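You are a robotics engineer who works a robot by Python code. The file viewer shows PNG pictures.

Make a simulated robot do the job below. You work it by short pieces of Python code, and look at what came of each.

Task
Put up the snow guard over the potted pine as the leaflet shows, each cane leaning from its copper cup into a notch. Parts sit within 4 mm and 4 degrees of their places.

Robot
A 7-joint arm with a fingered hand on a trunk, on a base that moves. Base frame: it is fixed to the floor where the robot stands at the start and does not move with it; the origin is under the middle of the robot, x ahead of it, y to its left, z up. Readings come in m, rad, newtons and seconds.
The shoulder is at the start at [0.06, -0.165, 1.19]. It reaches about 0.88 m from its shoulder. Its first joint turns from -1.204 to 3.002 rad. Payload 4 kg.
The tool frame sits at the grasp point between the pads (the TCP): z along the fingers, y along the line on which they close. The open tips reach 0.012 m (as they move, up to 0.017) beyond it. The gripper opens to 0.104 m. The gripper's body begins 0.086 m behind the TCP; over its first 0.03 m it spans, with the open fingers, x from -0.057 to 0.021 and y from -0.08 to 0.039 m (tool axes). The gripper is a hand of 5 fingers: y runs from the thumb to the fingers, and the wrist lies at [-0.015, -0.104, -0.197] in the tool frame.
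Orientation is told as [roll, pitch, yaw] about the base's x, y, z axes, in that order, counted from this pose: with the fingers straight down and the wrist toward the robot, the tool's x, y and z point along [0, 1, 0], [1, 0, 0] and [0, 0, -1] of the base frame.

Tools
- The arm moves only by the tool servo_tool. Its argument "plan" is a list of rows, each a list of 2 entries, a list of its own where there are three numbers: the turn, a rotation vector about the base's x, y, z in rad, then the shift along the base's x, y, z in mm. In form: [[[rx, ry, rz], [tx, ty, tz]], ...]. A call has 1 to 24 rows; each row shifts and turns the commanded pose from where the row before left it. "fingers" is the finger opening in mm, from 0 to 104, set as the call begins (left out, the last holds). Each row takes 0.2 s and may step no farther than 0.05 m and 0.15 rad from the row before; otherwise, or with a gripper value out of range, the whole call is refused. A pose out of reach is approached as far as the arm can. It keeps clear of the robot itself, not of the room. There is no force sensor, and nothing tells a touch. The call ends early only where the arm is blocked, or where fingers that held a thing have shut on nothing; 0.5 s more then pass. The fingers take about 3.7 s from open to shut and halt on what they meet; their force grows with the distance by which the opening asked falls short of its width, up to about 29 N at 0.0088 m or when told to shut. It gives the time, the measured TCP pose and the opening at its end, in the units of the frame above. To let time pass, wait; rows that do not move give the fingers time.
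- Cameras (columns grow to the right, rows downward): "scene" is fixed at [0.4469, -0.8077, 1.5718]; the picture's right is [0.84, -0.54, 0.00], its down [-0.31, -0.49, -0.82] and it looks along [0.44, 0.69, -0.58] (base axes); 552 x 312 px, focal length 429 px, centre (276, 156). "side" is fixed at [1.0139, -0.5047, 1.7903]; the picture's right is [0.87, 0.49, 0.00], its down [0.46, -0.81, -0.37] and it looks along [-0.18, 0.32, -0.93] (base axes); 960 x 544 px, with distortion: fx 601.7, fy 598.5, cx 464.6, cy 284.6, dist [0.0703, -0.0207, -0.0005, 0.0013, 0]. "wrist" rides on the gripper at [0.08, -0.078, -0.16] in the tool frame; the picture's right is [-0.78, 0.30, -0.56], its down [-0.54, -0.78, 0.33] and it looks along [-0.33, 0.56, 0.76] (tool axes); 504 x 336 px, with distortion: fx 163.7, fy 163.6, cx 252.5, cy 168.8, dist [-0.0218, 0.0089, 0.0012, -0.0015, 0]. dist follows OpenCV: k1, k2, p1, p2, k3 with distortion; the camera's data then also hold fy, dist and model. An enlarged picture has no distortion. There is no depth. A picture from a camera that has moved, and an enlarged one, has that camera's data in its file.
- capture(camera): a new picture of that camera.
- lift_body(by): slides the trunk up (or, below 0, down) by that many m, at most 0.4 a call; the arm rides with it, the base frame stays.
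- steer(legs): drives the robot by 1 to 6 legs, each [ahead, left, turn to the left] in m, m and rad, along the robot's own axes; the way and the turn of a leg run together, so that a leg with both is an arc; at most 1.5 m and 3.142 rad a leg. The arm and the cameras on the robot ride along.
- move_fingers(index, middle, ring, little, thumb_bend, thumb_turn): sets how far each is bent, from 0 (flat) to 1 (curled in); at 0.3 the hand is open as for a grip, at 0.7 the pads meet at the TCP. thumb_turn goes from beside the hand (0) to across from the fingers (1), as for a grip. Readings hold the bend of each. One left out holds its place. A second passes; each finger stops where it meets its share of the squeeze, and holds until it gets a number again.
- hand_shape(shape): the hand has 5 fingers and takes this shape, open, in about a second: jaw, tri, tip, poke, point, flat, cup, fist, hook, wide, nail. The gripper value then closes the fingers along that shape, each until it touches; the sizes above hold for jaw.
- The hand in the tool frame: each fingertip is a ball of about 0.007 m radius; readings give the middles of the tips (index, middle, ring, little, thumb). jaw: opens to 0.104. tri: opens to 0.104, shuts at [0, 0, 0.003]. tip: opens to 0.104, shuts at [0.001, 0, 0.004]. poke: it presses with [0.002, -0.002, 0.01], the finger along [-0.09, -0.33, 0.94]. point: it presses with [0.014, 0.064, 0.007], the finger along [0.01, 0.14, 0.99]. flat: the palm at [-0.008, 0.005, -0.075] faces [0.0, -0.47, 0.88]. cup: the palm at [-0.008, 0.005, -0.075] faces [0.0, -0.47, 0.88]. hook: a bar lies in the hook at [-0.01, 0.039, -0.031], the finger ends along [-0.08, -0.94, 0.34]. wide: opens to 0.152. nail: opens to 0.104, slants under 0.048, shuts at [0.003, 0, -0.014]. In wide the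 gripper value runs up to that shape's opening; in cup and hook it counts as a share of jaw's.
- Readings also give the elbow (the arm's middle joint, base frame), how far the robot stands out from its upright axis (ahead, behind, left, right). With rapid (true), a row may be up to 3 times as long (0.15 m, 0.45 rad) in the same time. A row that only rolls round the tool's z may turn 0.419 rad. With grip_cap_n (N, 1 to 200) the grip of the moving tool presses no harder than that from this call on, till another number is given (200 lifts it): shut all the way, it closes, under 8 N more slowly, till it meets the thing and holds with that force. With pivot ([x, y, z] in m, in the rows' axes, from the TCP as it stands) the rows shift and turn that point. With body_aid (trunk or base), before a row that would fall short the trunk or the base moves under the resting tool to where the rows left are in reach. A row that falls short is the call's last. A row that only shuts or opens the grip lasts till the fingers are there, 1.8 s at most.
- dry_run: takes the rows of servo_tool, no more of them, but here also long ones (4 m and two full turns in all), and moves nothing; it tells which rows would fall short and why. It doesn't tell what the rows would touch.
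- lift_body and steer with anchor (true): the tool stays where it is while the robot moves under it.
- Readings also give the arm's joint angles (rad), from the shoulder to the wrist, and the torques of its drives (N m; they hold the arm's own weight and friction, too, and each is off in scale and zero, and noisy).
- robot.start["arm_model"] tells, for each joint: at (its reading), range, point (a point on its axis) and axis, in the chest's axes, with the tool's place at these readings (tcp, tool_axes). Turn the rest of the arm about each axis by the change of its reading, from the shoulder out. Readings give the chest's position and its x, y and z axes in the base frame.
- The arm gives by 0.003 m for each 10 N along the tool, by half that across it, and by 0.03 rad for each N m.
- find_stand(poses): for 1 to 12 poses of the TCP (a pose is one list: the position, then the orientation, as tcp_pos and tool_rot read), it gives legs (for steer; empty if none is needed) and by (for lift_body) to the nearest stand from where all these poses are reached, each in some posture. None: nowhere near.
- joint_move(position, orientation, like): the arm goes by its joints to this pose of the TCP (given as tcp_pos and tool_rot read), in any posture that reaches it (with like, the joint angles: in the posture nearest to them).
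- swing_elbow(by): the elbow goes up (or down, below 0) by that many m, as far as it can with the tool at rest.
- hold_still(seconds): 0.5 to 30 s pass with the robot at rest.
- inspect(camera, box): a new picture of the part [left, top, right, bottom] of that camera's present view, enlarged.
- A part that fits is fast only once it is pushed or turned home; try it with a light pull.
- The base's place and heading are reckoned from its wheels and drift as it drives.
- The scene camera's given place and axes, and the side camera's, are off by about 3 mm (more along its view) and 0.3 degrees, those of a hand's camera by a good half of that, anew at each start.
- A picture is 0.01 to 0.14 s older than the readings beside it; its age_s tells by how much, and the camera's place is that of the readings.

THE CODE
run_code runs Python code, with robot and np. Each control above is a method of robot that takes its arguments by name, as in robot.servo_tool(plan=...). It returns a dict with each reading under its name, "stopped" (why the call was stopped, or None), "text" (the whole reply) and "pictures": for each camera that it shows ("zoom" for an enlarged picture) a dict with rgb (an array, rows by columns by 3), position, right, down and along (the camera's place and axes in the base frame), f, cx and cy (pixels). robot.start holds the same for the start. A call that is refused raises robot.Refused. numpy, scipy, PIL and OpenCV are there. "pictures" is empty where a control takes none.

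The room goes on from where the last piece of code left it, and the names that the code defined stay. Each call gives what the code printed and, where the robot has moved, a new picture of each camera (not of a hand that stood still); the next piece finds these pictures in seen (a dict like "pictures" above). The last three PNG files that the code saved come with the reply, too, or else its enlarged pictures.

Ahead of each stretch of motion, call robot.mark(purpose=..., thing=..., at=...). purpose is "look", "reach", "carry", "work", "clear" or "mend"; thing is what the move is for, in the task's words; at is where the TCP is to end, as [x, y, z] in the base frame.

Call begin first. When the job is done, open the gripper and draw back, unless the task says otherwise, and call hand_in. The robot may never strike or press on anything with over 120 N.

Request:
begin()

```text
The code runs in /workdir/runs/start0.
time: 0.0
tcp_pos: [0.4683, -0.2294, 1.0929]
tool_rot: [0.002, 0.0, 0.0]
grip_width: 0.1037
shape: jaw
bend: [0.3, 0.3, 0.3, 0.3, 0.3, 0.97]
fingertips: [[0.0062, 0.0581, 0.0029], [-0.0112, 0.0589, 0.0036], [-0.028, 0.0587, -0.0001], [-0.0428, 0.0567, -0.0193], [0.0001, -0.0592, 0.0025]]
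joint angles: [1.037, 1.11, -0.562, 2.227, -1.988, 1.728, -2.306]
joint torques: [11.2, 5.48, 7.82, -0.45, -0.53, -0.45, 0.08]
elbow: [0.2077, -0.4638, 1.122]
trunk travel left (down, up): [-0.685, 0.225]
robot x, y, heading: [-0.0017, -0.0046, 0.004]
stands out: [0.545, 0.24, 0.24, 0.548]
chest position: [0.0024, -0.0038, 1.1894]
chest axes: [[1.0, 0.0, -0.0019], [0.0, 1.0, 0.0033], [0.0019, -0.0033, 1.0]]
at 0 s; pictures: scene, wrist, side
```

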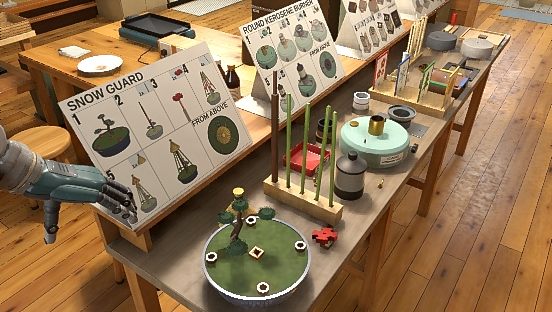

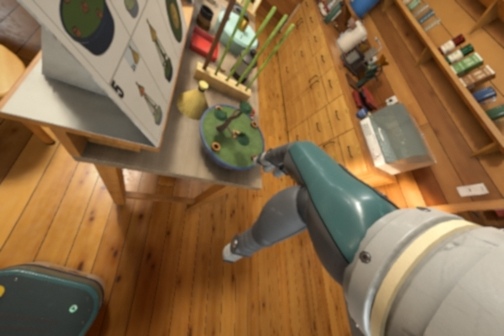

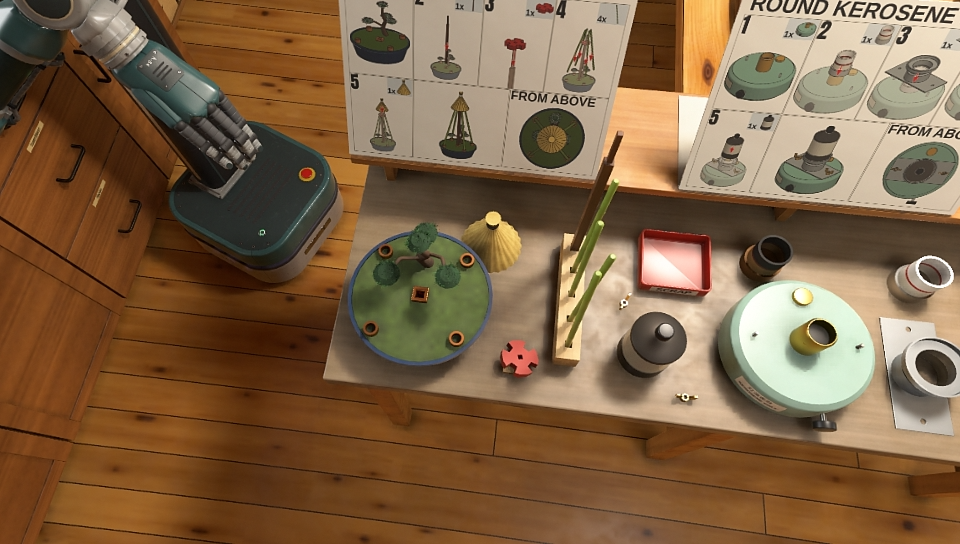

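```python
from PIL import Image
import cv2
def save(p,name,scale=1):
    im=Image.fromarray(np.asarray(p['rgb']).astype(np.uint8))
    if scale!=1: im=im.resize((int(im.width*scale),int(im.height*scale)),Image.LANCZOS)
    im.save(name)
    return im
r=robot.inspect(camera='scene',box=[50,35,260,235]); print(r['text']); print({k:(v if k!='rgb' else v.shape) for k,v in r['pictures']['zoom'].items()})
save(r['pictures']['zoom'],'a.png')
r=robot.inspect(camera='side',box=[335,0,635,185]); save(r['pictures']['zoom'],'b.png')
print({k:(v if k!='rgb' else v.shape) for k,v in r['pictures']['zoom'].items()})
print(robot.start.keys()); print(robot.start['arm_model'])
```

```text
1.56 times; it has an f, cx and cy of its own
{'position': array([ 0.4469, -0.8077,  1.5718]), 'right': array([ 0.8428, -0.5382,  0.    ]), 'down': array([-0.3102, -0.4859, -0.8171]), 'along': array([ 0.4397,  0.6887, -0.5765]), 'f': 668.6, 'cx': 430.6, 'cy': 188.8, 'age_s': 0.034, 'rgb': (312, 552, 3)}
{'position': array([ 1.0139, -0.5047,  1.7903]), 'right': array([0.8692, 0.4944, 0.    ]), 'down': array([ 0.4596, -0.808 , -0.3687]), 'along': array([-0.1823,  0.3205, -0.9296]), 'f': 1793.5, 'cx': 420.5, 'cy': 839.9, 'age_s': 0.016, 'rgb': (544, 960, 3)}
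dict_keys(['stopped', 'text', 'time', 'tcp_pos', 'tool_rot', 'grip_width', 'shape', 'bend', 'fingertips', 'joint angles', 'joint torques', 'elbow', 'trunk travel left (down, up)', 'robot x, y, heading', 'stands out', 'chest position', 'chest axes', 'pictures', 'arm_model'])
{'at': [1.0369, 1.10951, -0.56217, 2.22634, -1.9881, 1.72875, -2.30558], 'range': [[-1.15192, 2.96706], [-0.40143, 2.56563], [-2.56563, 2.56563], [0.03491, 2.51327], [-2.86234, 2.86234], [-2.00713, 2.00713], [-3.00197, 3.00197]], 'point': [[0.0577, -0.0911, 0.0003], [0.0577, -0.1611, 0.0005], [0.0968, -0.2525, -0.0222], [0.2049, -0.4611, -0.0655], [0.2655, -0.397, -0.0097], [0.3597, -0.237, 0.1037], [0.3929, -0.2372, 0.0599]], 'axis': [[0.0, -1.0, 0.0033], [-0.5072, -0.0028, -0.8618], [0.3835, -0.8962, -0.2228], [-0.3827, -0.3738, 0.8449], [0.4325, 0.7356, 0.5214], [-0.5913, 0.6679, -0.452], [0.6042, -0.0043, -0.7968]], 'slides': [False, False, False, False, False, False, False], 'tcp': [0.4647, -0.223, -0.0933], 'tool_axes': [[-0.0001, 1.0, -0.0054], [1.0, 0.0001, 0.0031], [0.0031, -0.0054, -1.0]]}
at 0 s; pictures: a.png, b.png
```

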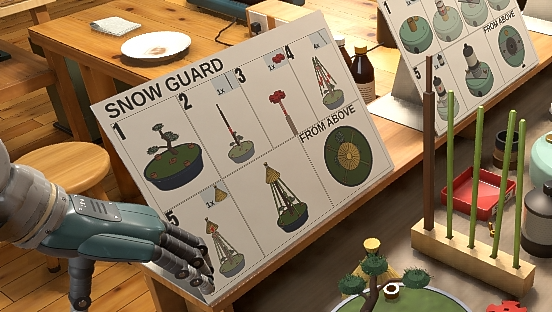

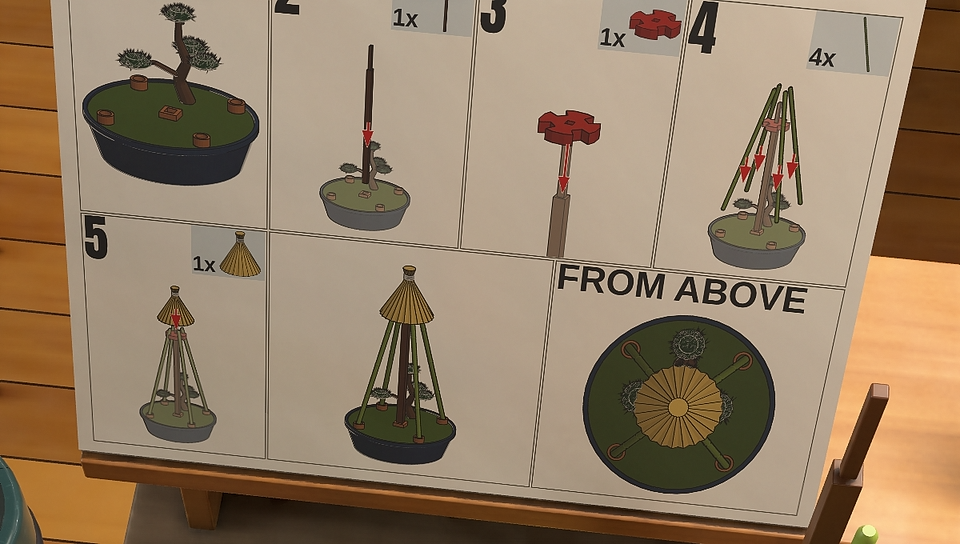

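```python
Z={}
def zoom(cam,box,name):
    r=robot.inspect(camera=cam,box=box); p=r['pictures']['zoom']; Z[name]=p; save(p,name+'.png'); return p
zoom('side',[335,190,555,385],'pot');zoom('side',[480,110,680,385],'rack');zoom('scene',[190,170,350,312],'pots')
```

```text
at 0 s; pictures: pot.png, rack.png, pots.png
```

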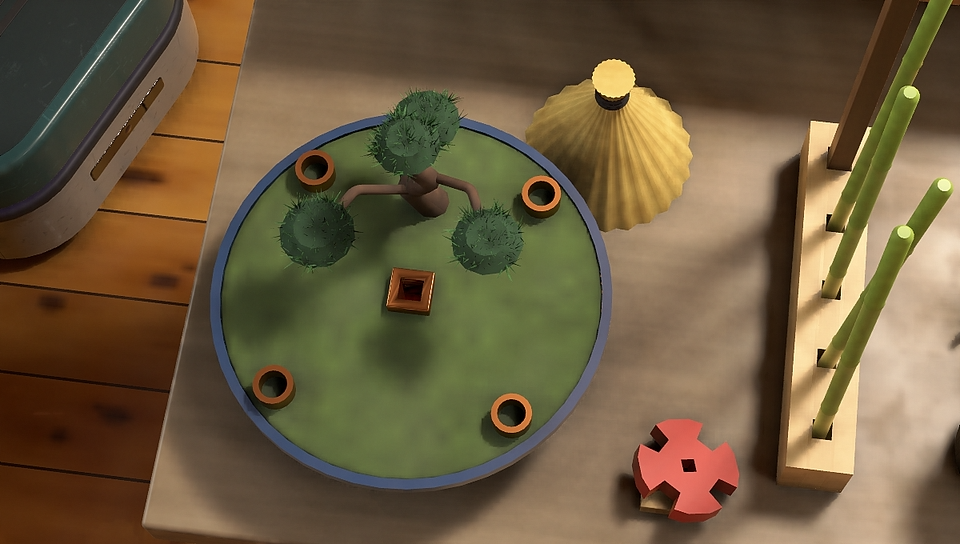

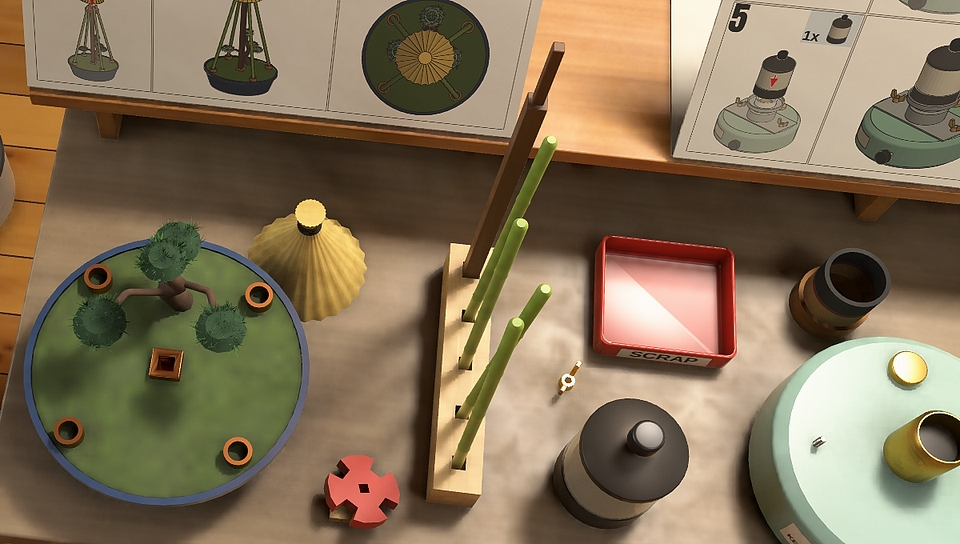

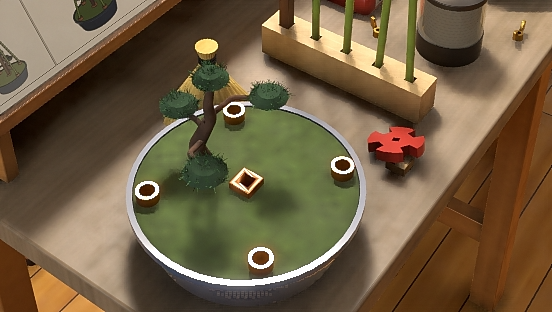

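```python
zoom('side',[480,0,640,95],'l1');zoom('side',[350,75,510,170],'l2');zoom('scene',[100,45,220,145],'l3')
```

```text
at 0 s; pictures: l1.png, l2.png, l3.png
```

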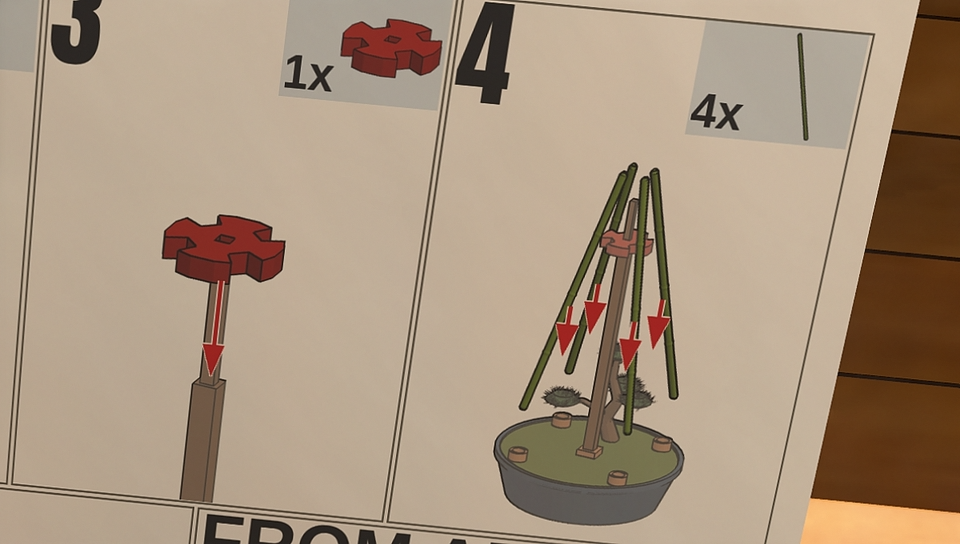

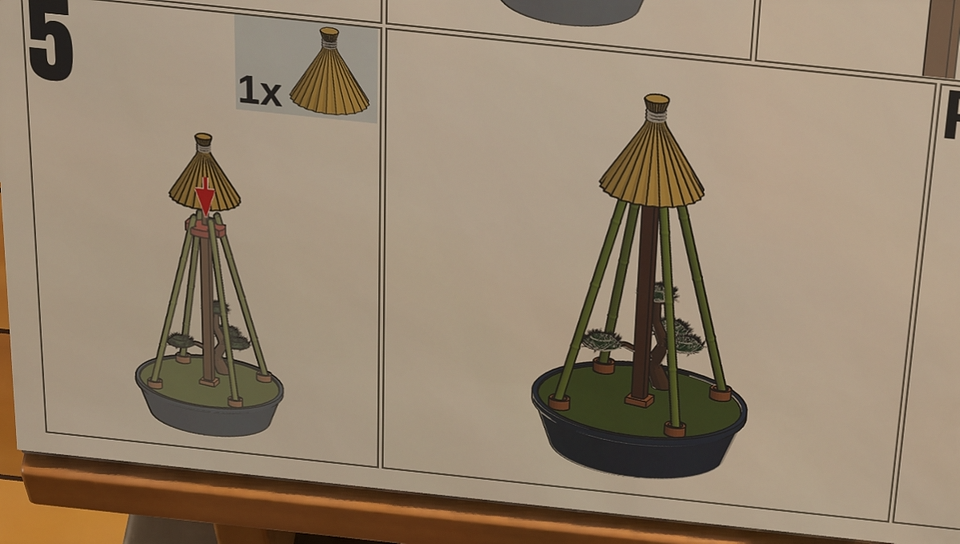

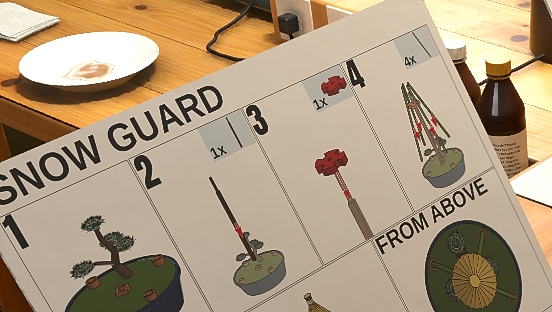

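```python
def zc(cam,cx,cy,name,mag=6):
    W,H=(960,544) if cam=='side' else ((552,312) if cam=='scene' else (504,336))
    w=W/mag/2;h=H/mag/2
    cx=min(max(cx,w),W-w); cy=min(max(cy,h),H-h)
    p=zoom(cam,[cx-w,cy-h,cx+w,cy+h],name)
    if cam!='side': save(p,name+'.png',2)
    return p
zc('side',420,295,'sock');zc('scene',258,252,'socks',4.5);zc('side',540,345,'col')
for k in ['sock','socks','col']: print({a:b for a,b in Z[k].items() if a!='rgb'})
```

```text
{'position': array([ 1.0139, -0.5047,  1.7903]), 'right': array([0.8692, 0.4944, 0.    ]), 'down': array([ 0.4596, -0.808 , -0.3687]), 'along': array([-0.1823,  0.3205, -0.9296]), 'f': 3595.4, 'cx': 745.7, 'cy': 209.7, 'age_s': 0.016}
{'position': array([ 0.4469, -0.8077,  1.5718]), 'right': array([ 0.8428, -0.5382,  0.    ]), 'down': array([-0.3102, -0.4859, -0.8171]), 'along': array([ 0.4397,  0.6887, -0.5765]), 'f': 1926.9, 'cx': 356.9, 'cy': -275.6, 'age_s': 0.034}
{'position': array([ 1.0139, -0.5047,  1.7903]), 'right': array([0.8692, 0.4944, 0.    ]), 'down': array([ 0.4596, -0.808 , -0.3687]), 'along': array([-0.1823,  0.3205, -0.9296]), 'f': 3598.6, 'cx': 31.4, 'cy': -90.3, 'age_s': 0.016}
at 0 s; pictures: sock.png, socks.png, col.png
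```

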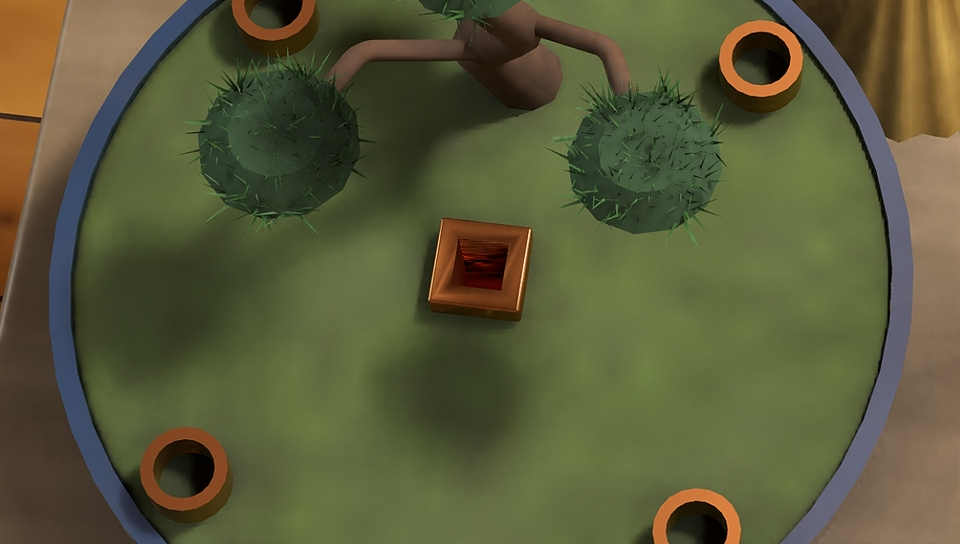

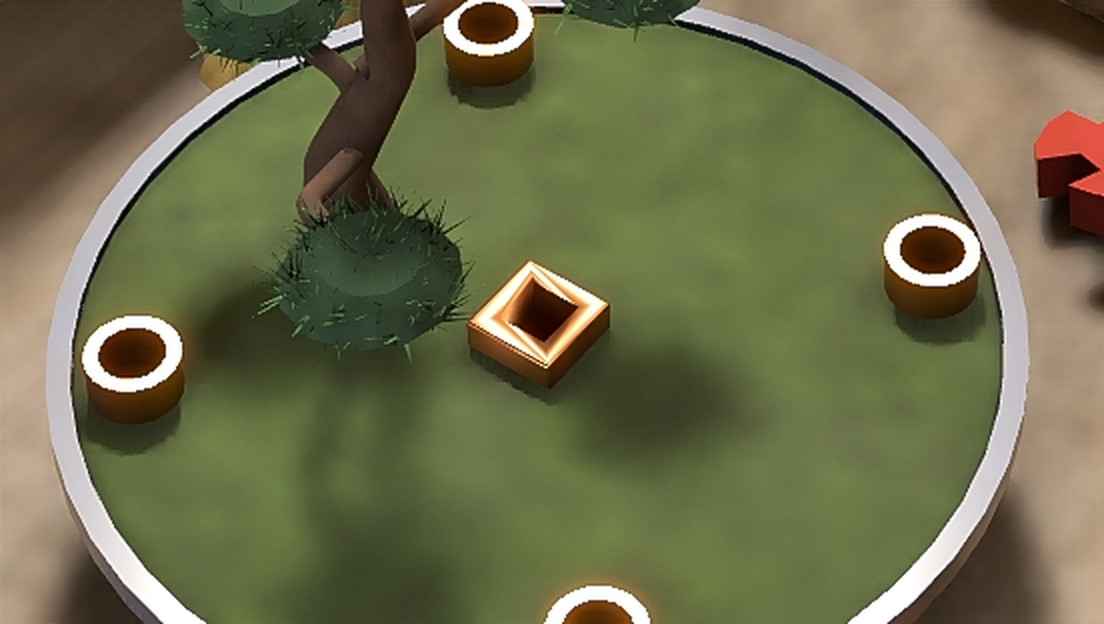

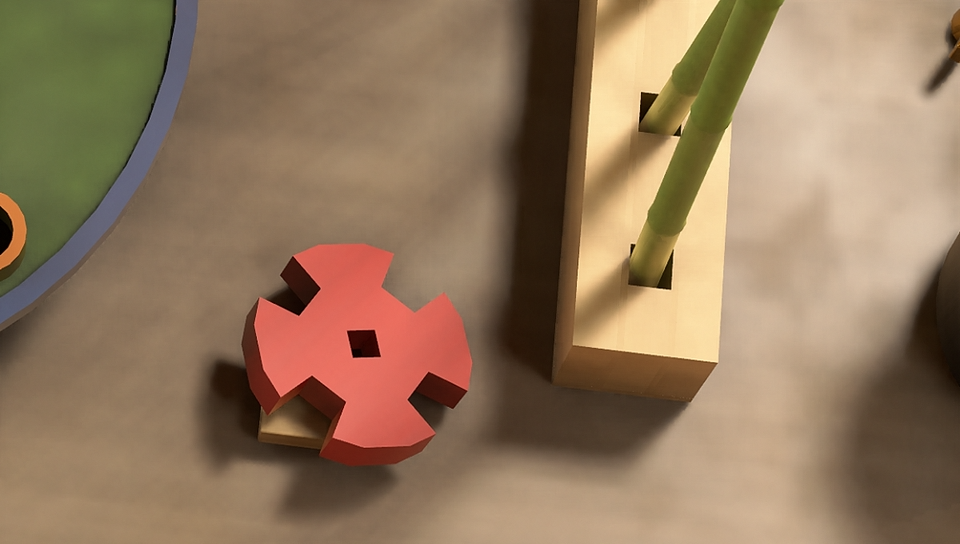

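```python
zc('scene',310,215,'cols',5);zc('scene',300,95,'tops',5);zc('side',605,170,'top1',6)
```

```text
at 0 s; pictures: cols.png, tops.png, top1.png
```

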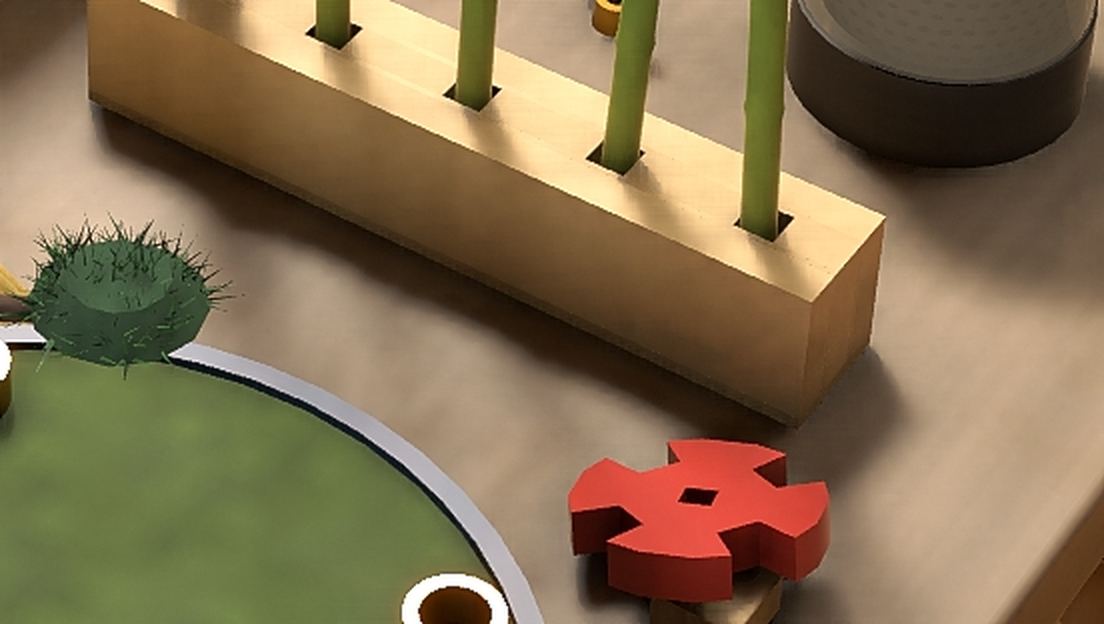

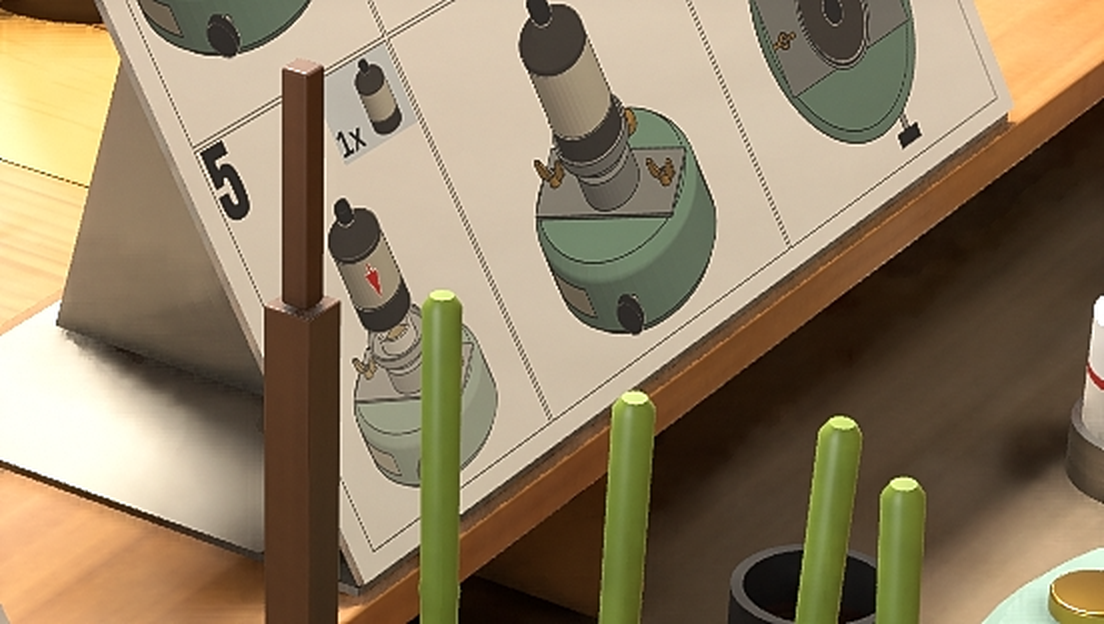

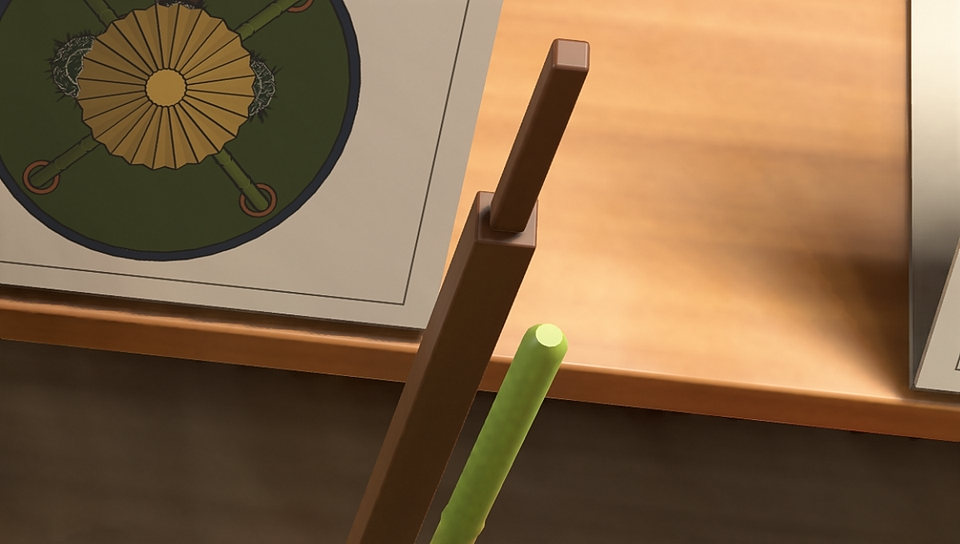

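```python
zc('side',575,270,'rk1',6);zc('scene',265,195,'caps',5);zc('side',470,245,'cap1',6)
```

```text
at 0 s; pictures: rk1.png, caps.png, cap1.png
```

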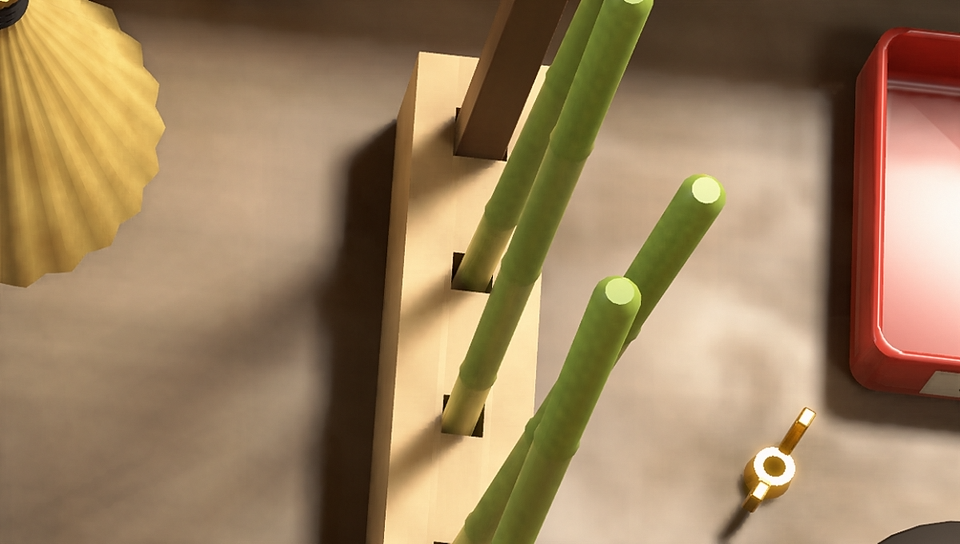

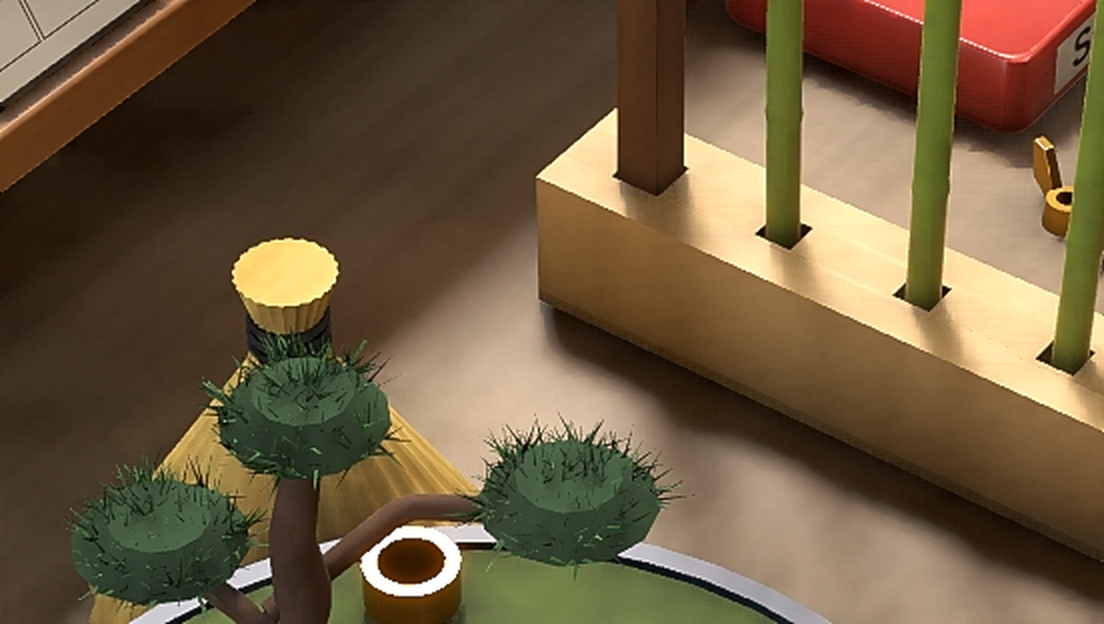

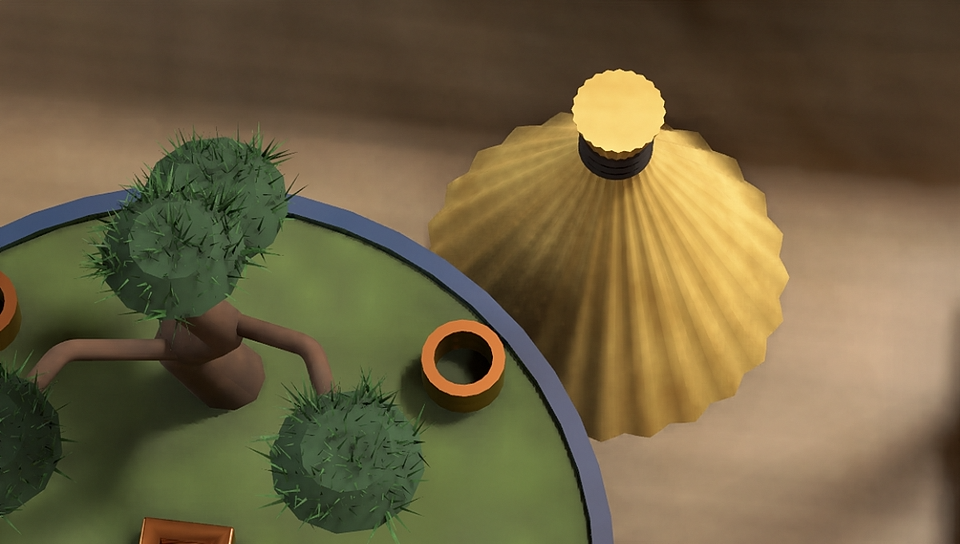

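```python
zc('scene',320,240,'cols2',6);zc('scene',262,290,'pots2',4.5);zc('side',420,335,'pot2',6)
```

```text
at 0 s; pictures: cols2.png, pots2.png, pot2.png
```

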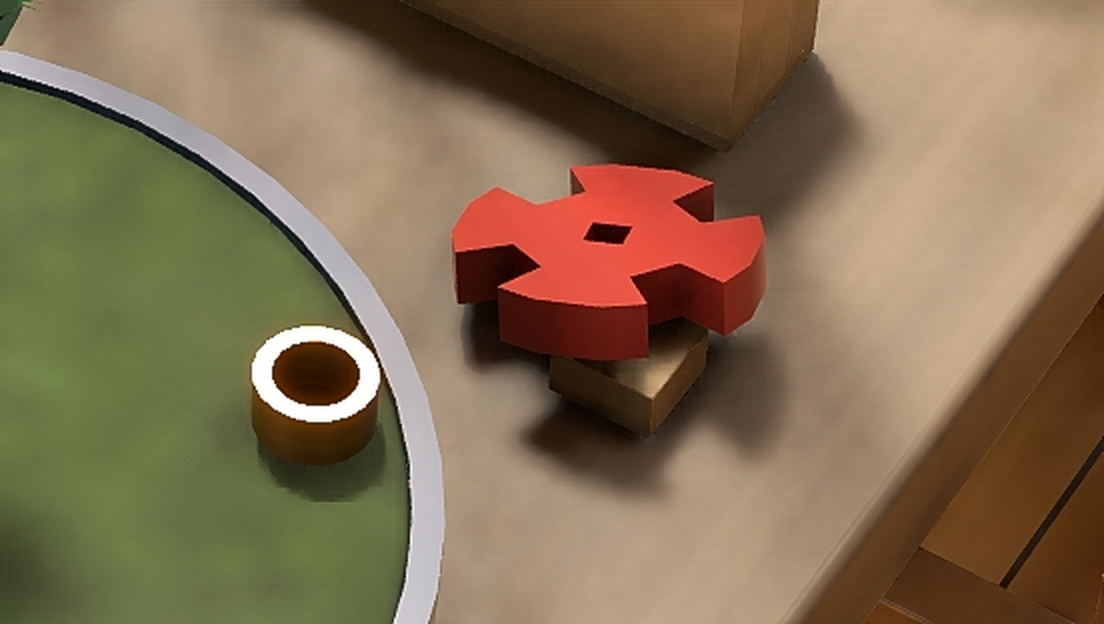

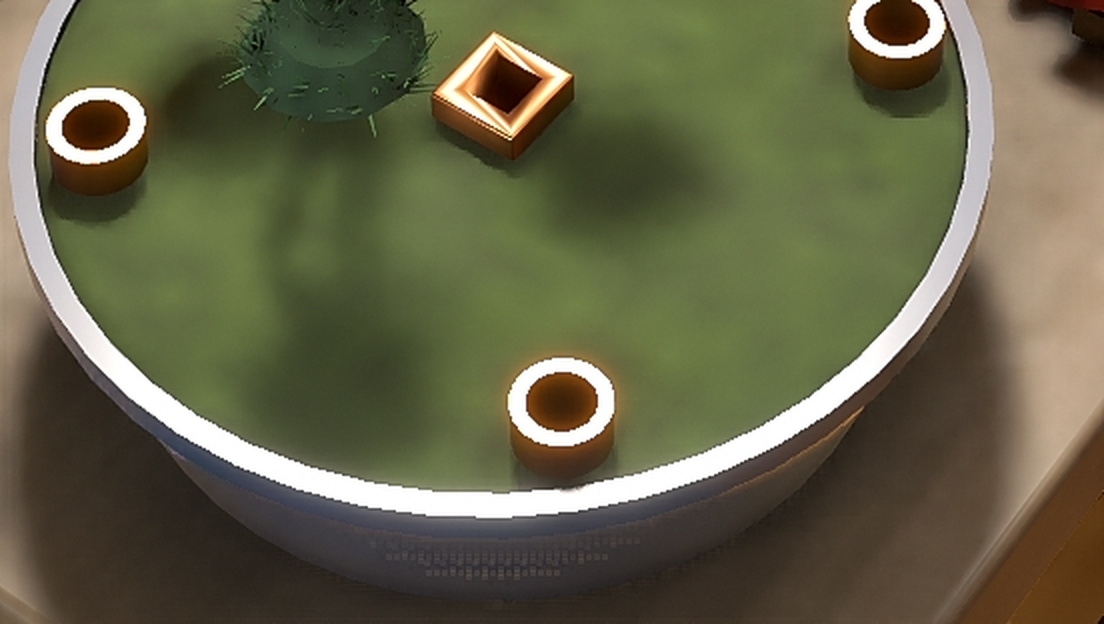

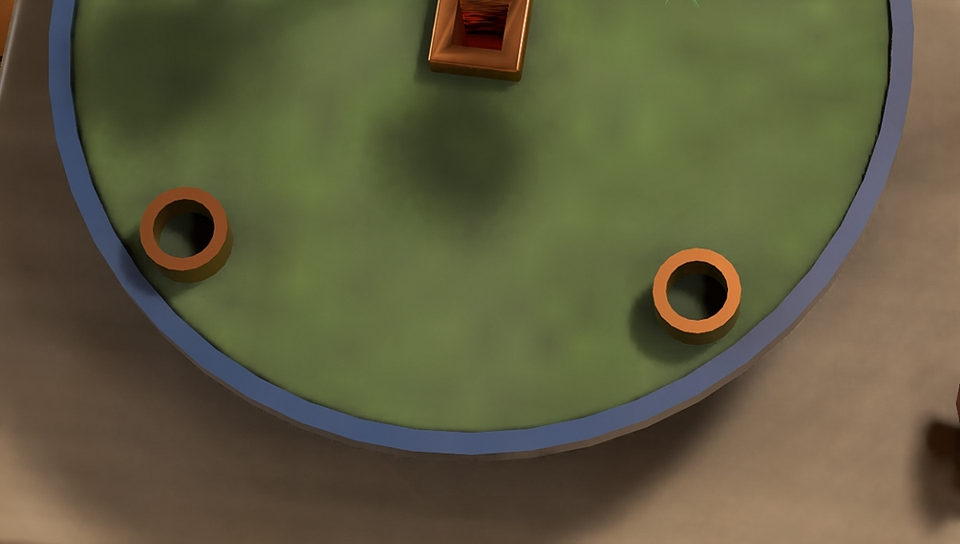

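```python
np.set_printoptions(precision=4,suppress=True,linewidth=160)
from scipy.spatial.transform import Rotation as Rot
from scipy.optimize import least_squares
def camname(p):
    if np.linalg.norm(p['position']-[0.4469,-0.8077,1.5718])<1e-3: return 'scene'
    if np.linalg.norm(p['position']-[1.0139,-0.5047,1.7903])<1e-3: return 'side'
    return 'wrist'
CORR={'scene':np.zeros(6),'side':np.zeros(6),'wrist':np.zeros(6)}
def cam(p,corr=None):
    c=(corr or CORR)[camname(p)]
    M=np.array([p['right'],p['down'],p['along']]).T
    U,S,Vt=np.linalg.svd(M); M=U@Vt
    if camname(p)=='wrist':
        return np.array(p['position'])+M@c[:3], M@Rot.from_rotvec(c[3:]).as_matrix()
    return np.array(p['position'])+c[:3], Rot.from_rotvec(c[3:]).as_matrix()@M
def sc(p): return 1 if camname(p)=='side' else 2
def ray(n,u,v,corr=None):
    p=Z[n]; s=sc(p); o,M=cam(p,corr)
    d=M@np.array([(u/s-p['cx'])/p['f'],(v/s-p['cy'])/p['f'],1]); return o,d/np.linalg.norm(d)
def proj(n,X,corr=None):
    p=Z[n]; s=sc(p); o,M=cam(p,corr); q=(np.asarray(X)-o)@M
    return np.stack([(q[...,0]/q[...,2]*p['f']+p['cx'])*s,(q[...,1]/q[...,2]*p['f']+p['cy'])*s],-1)
def tri(*obs,corr=None):
    A=np.zeros((3,3));b=np.zeros(3);R=[ray(*o,corr=corr) for o in obs]
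    for o,d in R:
        P=np.eye(3)-np.outer(d,d);A+=P;b+=P@o
    X=np.linalg.solve(A,b)
    n=np.cross(R[0][1],R[1][1]);n/=np.linalg.norm(n)
    return X,float((R[0][0]-R[1][0])@n)*1000
def atz(n,u,v,z):
    o,d=ray(n,u,v); return o+d*(z-o[2])/d[2]
OBS={
'sock_a':[('sock',441,218),('socks',468,323)],
'sock_b':[('sock',533,227),('socks',531,260)],
'sock_c':[('sock',522,312),('socks',610,303)],
'sock_d':[('sock',428,302),('socks',548,368)],
'cupNE':[('sock',761,59),('caps',411,561)],
'cupNW':[('pot',315,169),('socks',133,353)],
'cupSW':[('pot2',184,229),('pots2',561,401)],
'cupSE':[('pot2',697,290.5),('socks',931.5,249.5)],
'colh':[('col',363.5,343.5),('cols2',607.5,233)],
'col1':[('col',445,292),('cols2',570,167)],
'col2':[('col',467,392),('cols2',714,183)],
'col3':[('col',435,433),('cols2',760,215)],
'col4':[('col',333,439),('cols2',725,283)],
'col5':[('col',279,398),('cols2',646,304)],
'col6':[('col',260,297),('cols2',499,287)],
'col7':[('col',293,256),('cols2',455,251)],
'col8':[('col',393,253),('cols2',497,187)],
'rack1':[('col',573,345),('cols',812,302)],
'rack2':[('col',718,362),('cols',886,216)],
'rack3':[('rk1',419,52),('caps',536,177)],
'rack1b':[('col',553,383),('cols',800,428)],
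'rack2b':[('col',691,401),('cols',871,343)],
'poletop':[('top1',571,54),('tops',303,66)],
'cane1':[('top1',548.5,335),('tops',442,296)],
'cane3':[('rk1',706,190),('tops',841,423)],
'cane4':[('rk1',619.5,291),('tops',903,484)],
'cane2':[('pot',911,93),('tops',634,398)],
'captop':[('cap1',619,111),('caps',286,272)],
}
for k,o in OBS.items(): print(k,*tri(*o))
```

```text
sock_a [ 0.7517 -0.2197  0.8381] 4.159183114560011
sock_b [ 0.7758 -0.2091  0.8372] 3.6504876994081346
sock_c [ 0.7859 -0.2321  0.8364] 4.613988582934619
sock_d [ 0.7615 -0.2429  0.8375] 4.737489565801659
cupNE [ 0.8073 -0.133   0.842 ] 4.207999308687651
cupNW [ 0.6759 -0.1879  0.8424] 5.414652544037126
cupSW [ 0.7298 -0.3191  0.842 ] 5.002972792332849
cupSE [ 0.8616 -0.2645  0.8414] 4.483245674284239
colh [ 0.9649 -0.2271  0.7904] 4.002089353317316
col1 [ 0.9778 -0.1986  0.779 ] 4.035283184391234
col2 [ 0.9969 -0.2235  0.7848] 4.096041510523909
col3 [ 0.9947 -0.2405  0.791 ] 3.5821220359005777
col4 [ 0.9706 -0.258   0.7993] 4.189261612230312
col5 [ 0.952  -0.2556  0.8015] 4.451741517734667
col6 [ 0.9332 -0.2311  0.7956] 3.936708087411688
col7 [ 0.9351 -0.214   0.7901] 4.304089935015099
col8 [ 0.9594 -0.1965  0.7811] 3.7097802454049686
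rack1 [ 1.017  -0.205   0.8132] 3.782019867045028
rack2 [ 1.0544 -0.1895  0.8132] 3.45053240132603
rack3 [0.9282 0.0093 0.8139] 3.599965832985883
rack1b [ 1.0175 -0.2046  0.768 ] 2.931052643161796
rack2b [ 1.0546 -0.1892  0.7673] 3.201053258556787
poletop [ 0.9563 -0.0074  1.1506] 1.906274990621415
cane1 [ 0.9779 -0.0362  1.0964] 2.0153312599399094
cane3 [ 1.0201 -0.1384  1.0961] 2.5473680905686753
cane4 [ 1.014  -0.1686  1.0962] 2.605920024301262
cane2 [ 0.9871 -0.103   1.096 ] 2.7435736418069987
captop [ 0.8154 -0.0574  0.8766] 3.647293089489801
at 0 s; pictures: none, as the robot has not moved
```

```python
zc('scene',70,195,'hand1',2.6);zc('side',180,100,'hand2',3);zc('wrist',270,200,'hand3',2.2)
```

```text
at 0 s; pictures: hand1.png, hand2.png, hand3.png
```

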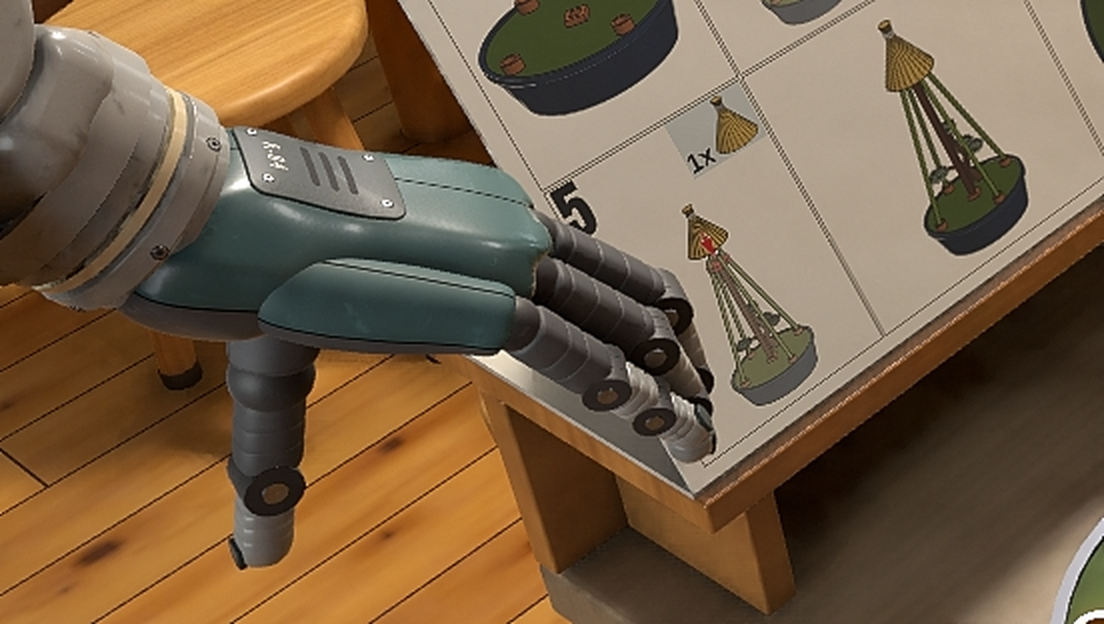

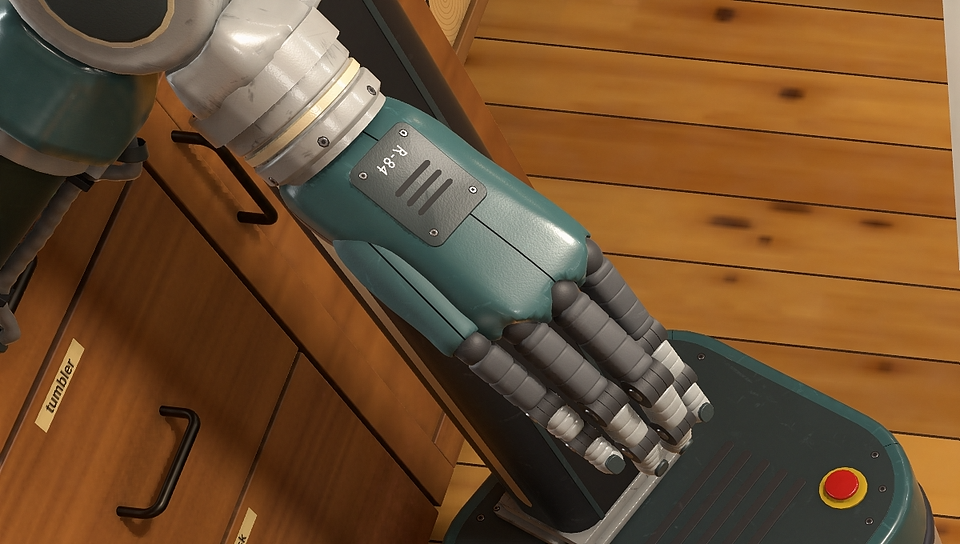

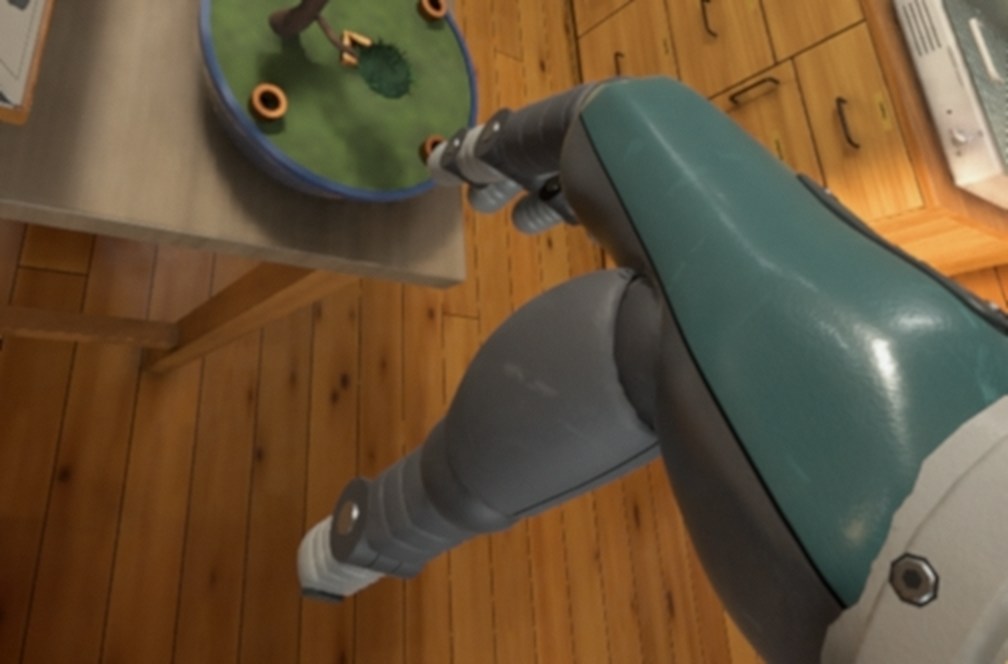

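```python
zoom('wrist',[0,0,504,336],'wfull');save(Z['wfull'],'wfull.png',2)
zoom('scene',[0,0,552,312],'sfull');save(Z['sfull'],'sfull.png',2)
zoom('side',[0,0,960,544],'dfull')
print({a:b for a,b in Z['wfull'].items() if a!='rgb'})
print({a:b for a,b in robot.start['pictures']['wrist'].items() if a!='rgb'})
print({a:b for a,b in Z['dfull'].items() if a!='rgb'})
```

```text
{'position': array([ 0.3907, -0.1488,  1.2544]), 'right': array([ 0.2972, -0.7766,  0.5555]), 'down': array([-0.7768, -0.5349, -0.3322]), 'along': array([ 0.5552, -0.3327, -0.7622]), 'f': 159.4, 'cx': 250.8, 'cy': 167.2, 'age_s': 0.045}
{'position': array([ 0.3907, -0.1488,  1.2544]), 'right': array([ 0.2972, -0.7766,  0.5555]), 'down': array([-0.7768, -0.5349, -0.3322]), 'along': array([ 0.5552, -0.3327, -0.7622]), 'f': 163.7, 'cx': 252.5, 'cy': 168.8, 'fy': 163.6, 'dist': array([-0.0218,  0.0089,  0.0012, -0.0015,  0.    ]), 'model': 'radial', 'age_s': 0.045}
{'position': array([ 1.0139, -0.5047,  1.7903]), 'right': array([0.8692, 0.4944, 0.    ]), 'down': array([ 0.4596, -0.808 , -0.3687]), 'along': array([-0.1823,  0.3205, -0.9296]), 'f': 606.6, 'cx': 466.9, 'cy': 284.0, 'age_s': 0.016}
at 0 s; pictures: wfull.png, sfull.png, dfull.png
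```

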